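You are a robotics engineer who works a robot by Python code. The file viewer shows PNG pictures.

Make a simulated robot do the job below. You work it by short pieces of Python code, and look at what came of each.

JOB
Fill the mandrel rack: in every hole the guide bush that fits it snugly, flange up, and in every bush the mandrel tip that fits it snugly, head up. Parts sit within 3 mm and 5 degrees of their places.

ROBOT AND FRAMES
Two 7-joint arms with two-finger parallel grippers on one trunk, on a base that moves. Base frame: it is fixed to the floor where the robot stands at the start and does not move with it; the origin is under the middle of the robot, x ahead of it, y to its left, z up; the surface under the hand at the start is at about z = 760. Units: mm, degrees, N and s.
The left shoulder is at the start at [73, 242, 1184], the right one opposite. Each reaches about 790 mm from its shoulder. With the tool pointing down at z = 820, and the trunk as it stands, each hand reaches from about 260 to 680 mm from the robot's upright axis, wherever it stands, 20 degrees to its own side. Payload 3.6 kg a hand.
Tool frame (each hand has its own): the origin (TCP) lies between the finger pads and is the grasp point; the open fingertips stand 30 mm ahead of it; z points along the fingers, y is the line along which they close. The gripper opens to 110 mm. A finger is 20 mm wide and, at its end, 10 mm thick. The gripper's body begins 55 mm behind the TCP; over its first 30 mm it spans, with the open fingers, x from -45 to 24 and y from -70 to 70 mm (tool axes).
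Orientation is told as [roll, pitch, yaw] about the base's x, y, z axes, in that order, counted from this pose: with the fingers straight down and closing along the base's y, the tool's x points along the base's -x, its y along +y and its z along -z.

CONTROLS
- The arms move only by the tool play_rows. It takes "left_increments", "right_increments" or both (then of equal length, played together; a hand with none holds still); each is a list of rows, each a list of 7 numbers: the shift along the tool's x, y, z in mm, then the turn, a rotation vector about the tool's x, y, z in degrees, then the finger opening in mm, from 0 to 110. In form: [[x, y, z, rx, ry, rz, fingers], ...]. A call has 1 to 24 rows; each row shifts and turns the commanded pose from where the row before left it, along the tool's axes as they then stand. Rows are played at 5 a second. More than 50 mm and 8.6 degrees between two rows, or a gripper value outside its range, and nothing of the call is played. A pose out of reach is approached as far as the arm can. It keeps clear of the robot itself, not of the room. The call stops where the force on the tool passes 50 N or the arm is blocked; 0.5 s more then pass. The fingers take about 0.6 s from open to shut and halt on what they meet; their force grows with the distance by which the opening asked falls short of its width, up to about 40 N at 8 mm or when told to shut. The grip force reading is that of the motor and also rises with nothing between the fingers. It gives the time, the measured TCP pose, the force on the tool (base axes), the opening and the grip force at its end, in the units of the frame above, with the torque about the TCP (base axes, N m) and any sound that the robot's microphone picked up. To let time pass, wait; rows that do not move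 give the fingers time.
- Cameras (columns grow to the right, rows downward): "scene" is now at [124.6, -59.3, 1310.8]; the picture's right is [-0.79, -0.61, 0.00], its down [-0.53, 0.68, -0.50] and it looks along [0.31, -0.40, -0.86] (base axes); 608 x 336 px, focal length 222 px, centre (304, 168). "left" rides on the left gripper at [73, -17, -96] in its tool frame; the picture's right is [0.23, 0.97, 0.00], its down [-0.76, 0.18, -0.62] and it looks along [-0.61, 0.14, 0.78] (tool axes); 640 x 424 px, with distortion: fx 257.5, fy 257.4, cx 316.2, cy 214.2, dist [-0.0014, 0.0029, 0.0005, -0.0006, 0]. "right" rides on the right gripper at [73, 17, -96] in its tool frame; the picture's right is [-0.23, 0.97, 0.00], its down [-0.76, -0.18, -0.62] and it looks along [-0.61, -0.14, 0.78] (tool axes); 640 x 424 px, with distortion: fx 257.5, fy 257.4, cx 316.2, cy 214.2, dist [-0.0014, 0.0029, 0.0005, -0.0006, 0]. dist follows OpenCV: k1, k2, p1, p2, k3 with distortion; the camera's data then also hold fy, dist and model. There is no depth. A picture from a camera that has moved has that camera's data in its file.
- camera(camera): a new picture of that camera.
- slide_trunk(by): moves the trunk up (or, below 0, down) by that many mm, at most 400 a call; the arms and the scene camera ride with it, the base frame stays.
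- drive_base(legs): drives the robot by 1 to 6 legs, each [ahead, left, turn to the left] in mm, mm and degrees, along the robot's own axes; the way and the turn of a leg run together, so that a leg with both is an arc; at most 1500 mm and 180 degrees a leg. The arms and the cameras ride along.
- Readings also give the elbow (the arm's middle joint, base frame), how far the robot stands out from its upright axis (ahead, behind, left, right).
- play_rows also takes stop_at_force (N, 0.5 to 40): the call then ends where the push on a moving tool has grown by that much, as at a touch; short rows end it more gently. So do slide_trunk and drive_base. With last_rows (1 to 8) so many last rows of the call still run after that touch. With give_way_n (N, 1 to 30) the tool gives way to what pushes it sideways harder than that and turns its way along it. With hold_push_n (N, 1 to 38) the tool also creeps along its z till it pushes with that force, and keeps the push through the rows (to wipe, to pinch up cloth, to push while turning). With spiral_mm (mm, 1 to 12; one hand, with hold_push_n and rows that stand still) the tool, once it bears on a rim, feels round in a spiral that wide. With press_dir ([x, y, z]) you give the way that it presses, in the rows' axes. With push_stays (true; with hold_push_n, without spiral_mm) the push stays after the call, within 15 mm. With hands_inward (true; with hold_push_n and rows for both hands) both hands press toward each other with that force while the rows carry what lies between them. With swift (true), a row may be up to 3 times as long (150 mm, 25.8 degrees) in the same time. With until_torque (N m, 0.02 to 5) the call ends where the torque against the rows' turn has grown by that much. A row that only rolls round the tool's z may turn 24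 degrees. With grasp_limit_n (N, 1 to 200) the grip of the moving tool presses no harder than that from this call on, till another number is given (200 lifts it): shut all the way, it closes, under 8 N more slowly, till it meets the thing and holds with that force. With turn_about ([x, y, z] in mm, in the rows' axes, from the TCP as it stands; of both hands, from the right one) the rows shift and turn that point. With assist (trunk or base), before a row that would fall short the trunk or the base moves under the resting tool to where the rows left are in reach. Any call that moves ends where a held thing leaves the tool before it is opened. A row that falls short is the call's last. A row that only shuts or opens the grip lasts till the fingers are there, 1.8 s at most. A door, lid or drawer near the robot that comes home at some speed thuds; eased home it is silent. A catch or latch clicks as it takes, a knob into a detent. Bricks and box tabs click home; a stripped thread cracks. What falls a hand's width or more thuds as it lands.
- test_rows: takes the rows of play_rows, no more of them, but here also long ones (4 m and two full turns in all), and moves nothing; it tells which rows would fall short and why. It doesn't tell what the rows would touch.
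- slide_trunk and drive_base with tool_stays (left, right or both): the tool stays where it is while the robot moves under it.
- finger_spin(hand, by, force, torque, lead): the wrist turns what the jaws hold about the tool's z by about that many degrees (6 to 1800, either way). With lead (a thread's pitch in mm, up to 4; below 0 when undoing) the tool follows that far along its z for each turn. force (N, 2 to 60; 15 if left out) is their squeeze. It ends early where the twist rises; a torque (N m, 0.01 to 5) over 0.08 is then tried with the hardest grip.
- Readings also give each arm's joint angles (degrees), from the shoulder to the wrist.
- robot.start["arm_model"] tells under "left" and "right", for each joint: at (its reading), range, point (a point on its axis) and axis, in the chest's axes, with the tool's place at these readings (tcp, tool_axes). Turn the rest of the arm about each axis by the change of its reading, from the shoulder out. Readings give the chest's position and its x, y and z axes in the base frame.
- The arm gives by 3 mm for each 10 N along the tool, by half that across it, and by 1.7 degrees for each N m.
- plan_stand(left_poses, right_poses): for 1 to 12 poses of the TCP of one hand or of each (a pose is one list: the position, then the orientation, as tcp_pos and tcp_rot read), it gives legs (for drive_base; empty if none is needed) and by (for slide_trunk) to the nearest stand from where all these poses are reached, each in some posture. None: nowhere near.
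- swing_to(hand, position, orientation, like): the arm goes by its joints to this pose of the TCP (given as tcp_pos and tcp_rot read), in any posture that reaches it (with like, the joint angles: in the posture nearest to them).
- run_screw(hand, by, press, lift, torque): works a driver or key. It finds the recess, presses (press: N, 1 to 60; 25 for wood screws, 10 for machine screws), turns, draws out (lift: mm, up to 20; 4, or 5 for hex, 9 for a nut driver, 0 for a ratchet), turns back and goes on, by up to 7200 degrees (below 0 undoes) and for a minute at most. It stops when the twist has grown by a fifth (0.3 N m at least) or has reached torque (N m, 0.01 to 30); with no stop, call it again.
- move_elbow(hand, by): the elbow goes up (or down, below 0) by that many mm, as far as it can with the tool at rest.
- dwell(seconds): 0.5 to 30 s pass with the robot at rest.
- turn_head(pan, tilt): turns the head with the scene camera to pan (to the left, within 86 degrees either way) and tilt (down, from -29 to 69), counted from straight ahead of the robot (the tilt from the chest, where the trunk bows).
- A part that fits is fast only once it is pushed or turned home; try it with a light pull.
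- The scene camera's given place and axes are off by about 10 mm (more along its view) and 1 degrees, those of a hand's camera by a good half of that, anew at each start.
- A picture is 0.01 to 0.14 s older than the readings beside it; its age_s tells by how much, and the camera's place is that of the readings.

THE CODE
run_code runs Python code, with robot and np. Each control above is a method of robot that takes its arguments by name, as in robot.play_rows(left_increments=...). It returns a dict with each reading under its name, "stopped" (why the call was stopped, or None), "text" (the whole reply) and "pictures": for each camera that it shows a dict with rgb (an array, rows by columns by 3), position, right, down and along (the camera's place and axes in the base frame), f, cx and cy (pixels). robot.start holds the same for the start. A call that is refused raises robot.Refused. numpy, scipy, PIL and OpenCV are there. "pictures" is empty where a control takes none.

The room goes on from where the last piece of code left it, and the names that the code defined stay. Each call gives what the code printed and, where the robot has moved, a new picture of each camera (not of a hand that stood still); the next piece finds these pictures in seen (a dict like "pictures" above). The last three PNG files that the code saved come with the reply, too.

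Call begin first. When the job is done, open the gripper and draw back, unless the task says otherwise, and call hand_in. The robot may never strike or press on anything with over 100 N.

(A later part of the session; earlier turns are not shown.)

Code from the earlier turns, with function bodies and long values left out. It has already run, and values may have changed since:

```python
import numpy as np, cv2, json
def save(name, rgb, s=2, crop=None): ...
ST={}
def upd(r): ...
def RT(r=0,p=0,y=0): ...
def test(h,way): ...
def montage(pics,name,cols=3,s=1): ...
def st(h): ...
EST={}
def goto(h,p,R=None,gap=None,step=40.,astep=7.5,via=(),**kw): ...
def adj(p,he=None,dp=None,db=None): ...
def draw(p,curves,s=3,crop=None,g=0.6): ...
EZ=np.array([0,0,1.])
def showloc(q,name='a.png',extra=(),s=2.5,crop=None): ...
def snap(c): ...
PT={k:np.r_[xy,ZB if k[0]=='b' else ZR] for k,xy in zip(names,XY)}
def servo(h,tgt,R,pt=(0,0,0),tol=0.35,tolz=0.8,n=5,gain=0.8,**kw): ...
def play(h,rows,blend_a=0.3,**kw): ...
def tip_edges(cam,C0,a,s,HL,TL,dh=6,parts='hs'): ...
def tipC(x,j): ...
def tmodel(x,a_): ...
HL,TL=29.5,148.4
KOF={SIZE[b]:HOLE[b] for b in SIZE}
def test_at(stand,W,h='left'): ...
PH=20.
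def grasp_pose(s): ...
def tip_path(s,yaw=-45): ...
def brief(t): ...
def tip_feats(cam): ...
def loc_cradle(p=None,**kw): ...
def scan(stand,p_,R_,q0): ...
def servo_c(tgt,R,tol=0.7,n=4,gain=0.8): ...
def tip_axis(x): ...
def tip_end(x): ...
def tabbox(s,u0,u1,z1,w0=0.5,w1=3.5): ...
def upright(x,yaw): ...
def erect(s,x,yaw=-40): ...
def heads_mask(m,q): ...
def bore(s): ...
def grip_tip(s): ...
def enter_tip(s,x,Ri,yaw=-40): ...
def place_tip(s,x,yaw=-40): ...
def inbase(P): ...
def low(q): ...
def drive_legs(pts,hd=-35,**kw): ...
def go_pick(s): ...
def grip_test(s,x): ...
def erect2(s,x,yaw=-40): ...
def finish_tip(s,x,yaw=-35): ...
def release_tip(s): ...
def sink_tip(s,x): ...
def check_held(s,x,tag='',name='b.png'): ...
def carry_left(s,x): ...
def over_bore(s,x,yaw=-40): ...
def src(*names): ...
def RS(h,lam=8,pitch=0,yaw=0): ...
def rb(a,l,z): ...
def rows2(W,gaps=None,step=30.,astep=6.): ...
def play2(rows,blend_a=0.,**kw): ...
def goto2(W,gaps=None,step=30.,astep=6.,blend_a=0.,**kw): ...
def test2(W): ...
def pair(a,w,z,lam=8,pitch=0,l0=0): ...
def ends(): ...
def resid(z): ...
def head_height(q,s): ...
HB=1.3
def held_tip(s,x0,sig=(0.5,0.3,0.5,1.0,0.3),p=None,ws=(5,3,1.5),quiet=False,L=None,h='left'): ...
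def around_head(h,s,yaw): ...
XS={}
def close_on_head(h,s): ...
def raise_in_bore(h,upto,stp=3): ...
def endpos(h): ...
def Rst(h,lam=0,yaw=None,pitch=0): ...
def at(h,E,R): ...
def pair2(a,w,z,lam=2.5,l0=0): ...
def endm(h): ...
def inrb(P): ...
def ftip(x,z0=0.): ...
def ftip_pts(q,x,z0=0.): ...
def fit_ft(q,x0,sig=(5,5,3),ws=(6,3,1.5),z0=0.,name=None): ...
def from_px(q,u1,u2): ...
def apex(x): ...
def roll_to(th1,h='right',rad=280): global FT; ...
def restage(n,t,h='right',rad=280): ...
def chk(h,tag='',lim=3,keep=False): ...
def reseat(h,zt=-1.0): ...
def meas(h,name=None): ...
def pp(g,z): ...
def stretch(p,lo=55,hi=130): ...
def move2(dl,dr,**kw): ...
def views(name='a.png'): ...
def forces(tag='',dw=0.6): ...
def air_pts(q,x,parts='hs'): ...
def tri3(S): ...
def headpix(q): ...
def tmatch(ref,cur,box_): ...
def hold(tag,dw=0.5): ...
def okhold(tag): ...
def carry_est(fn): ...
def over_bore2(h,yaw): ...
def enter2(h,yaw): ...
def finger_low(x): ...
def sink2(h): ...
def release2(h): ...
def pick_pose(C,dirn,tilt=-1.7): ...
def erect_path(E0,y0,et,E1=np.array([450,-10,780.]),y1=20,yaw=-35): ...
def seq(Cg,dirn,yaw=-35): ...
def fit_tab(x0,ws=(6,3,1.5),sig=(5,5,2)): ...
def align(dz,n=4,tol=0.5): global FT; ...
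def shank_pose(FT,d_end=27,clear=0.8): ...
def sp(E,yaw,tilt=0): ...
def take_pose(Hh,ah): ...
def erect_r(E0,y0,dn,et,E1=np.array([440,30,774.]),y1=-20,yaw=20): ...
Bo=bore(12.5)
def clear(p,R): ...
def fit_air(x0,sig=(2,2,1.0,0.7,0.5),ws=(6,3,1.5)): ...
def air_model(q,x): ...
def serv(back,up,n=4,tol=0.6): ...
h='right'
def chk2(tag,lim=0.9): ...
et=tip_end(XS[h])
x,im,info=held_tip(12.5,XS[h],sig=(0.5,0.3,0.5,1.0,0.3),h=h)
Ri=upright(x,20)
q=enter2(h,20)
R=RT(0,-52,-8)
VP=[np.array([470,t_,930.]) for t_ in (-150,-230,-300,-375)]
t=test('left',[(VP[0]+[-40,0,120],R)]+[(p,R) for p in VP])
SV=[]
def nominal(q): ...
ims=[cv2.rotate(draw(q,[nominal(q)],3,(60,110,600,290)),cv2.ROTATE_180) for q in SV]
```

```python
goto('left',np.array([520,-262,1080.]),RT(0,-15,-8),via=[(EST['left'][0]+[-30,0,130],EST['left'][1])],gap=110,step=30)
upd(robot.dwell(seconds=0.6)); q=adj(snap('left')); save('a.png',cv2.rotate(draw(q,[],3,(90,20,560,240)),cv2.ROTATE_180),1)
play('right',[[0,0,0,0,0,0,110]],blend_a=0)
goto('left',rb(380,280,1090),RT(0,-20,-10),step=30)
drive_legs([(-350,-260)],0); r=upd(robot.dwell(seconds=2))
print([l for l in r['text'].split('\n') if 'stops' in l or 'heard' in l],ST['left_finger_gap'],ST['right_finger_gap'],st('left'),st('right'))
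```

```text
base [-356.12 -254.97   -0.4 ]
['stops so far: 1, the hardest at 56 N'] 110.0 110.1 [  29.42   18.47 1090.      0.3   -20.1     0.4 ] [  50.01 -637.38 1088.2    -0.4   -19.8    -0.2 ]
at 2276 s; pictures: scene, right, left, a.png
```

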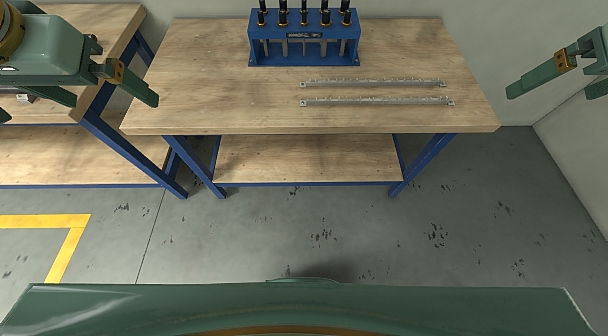

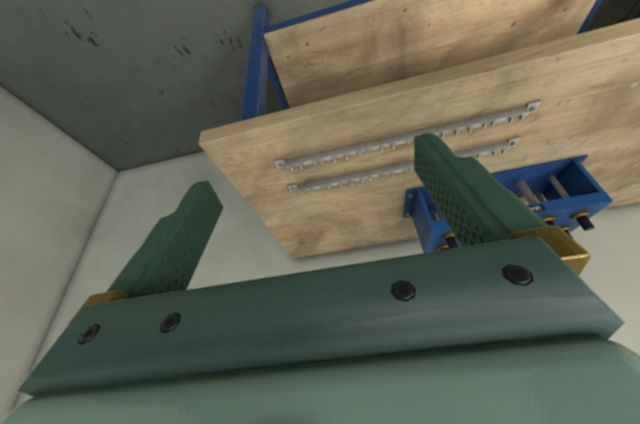

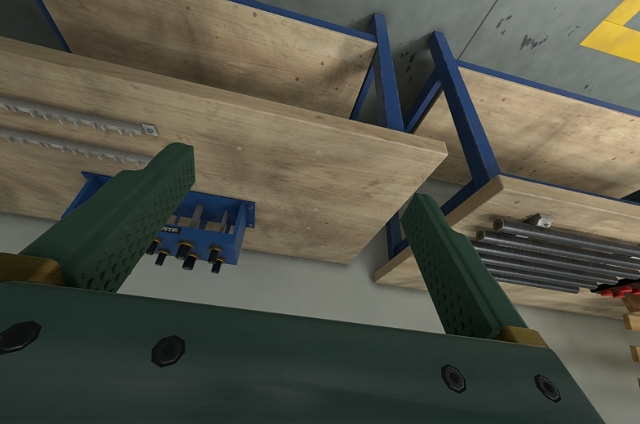

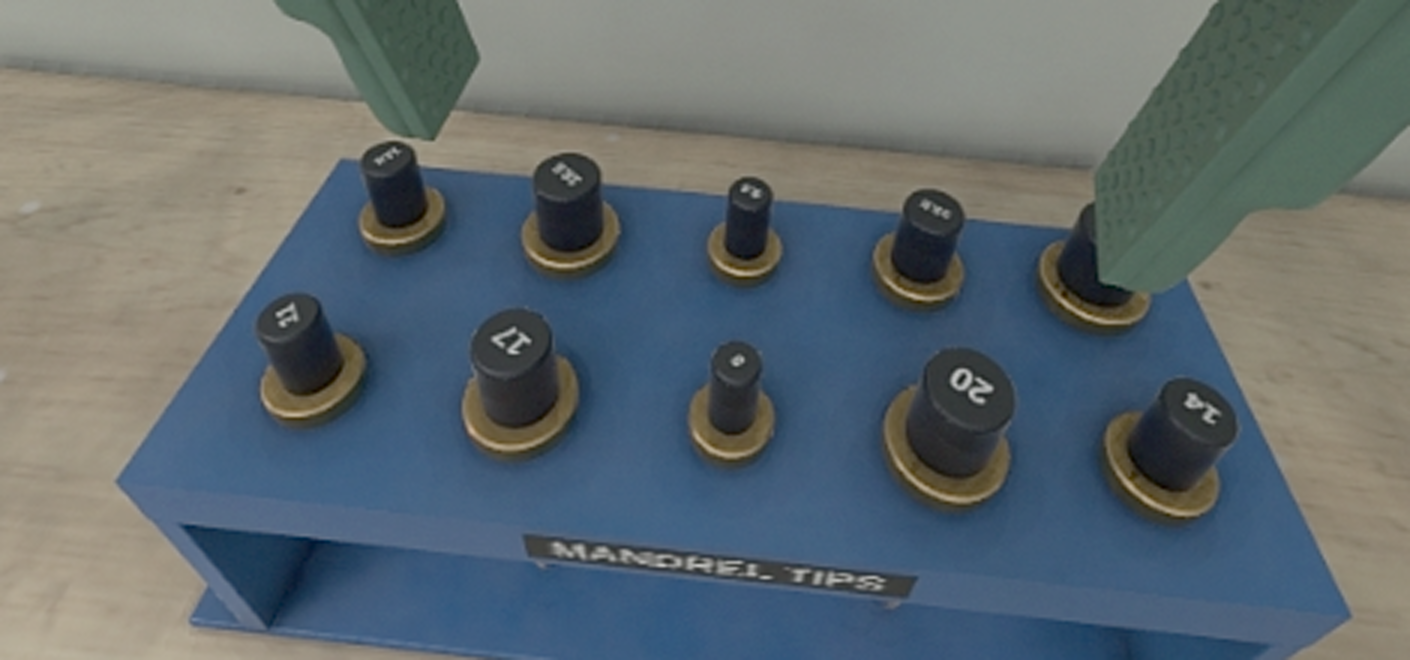

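Request:
hand_in()

```text
Handed in.
```

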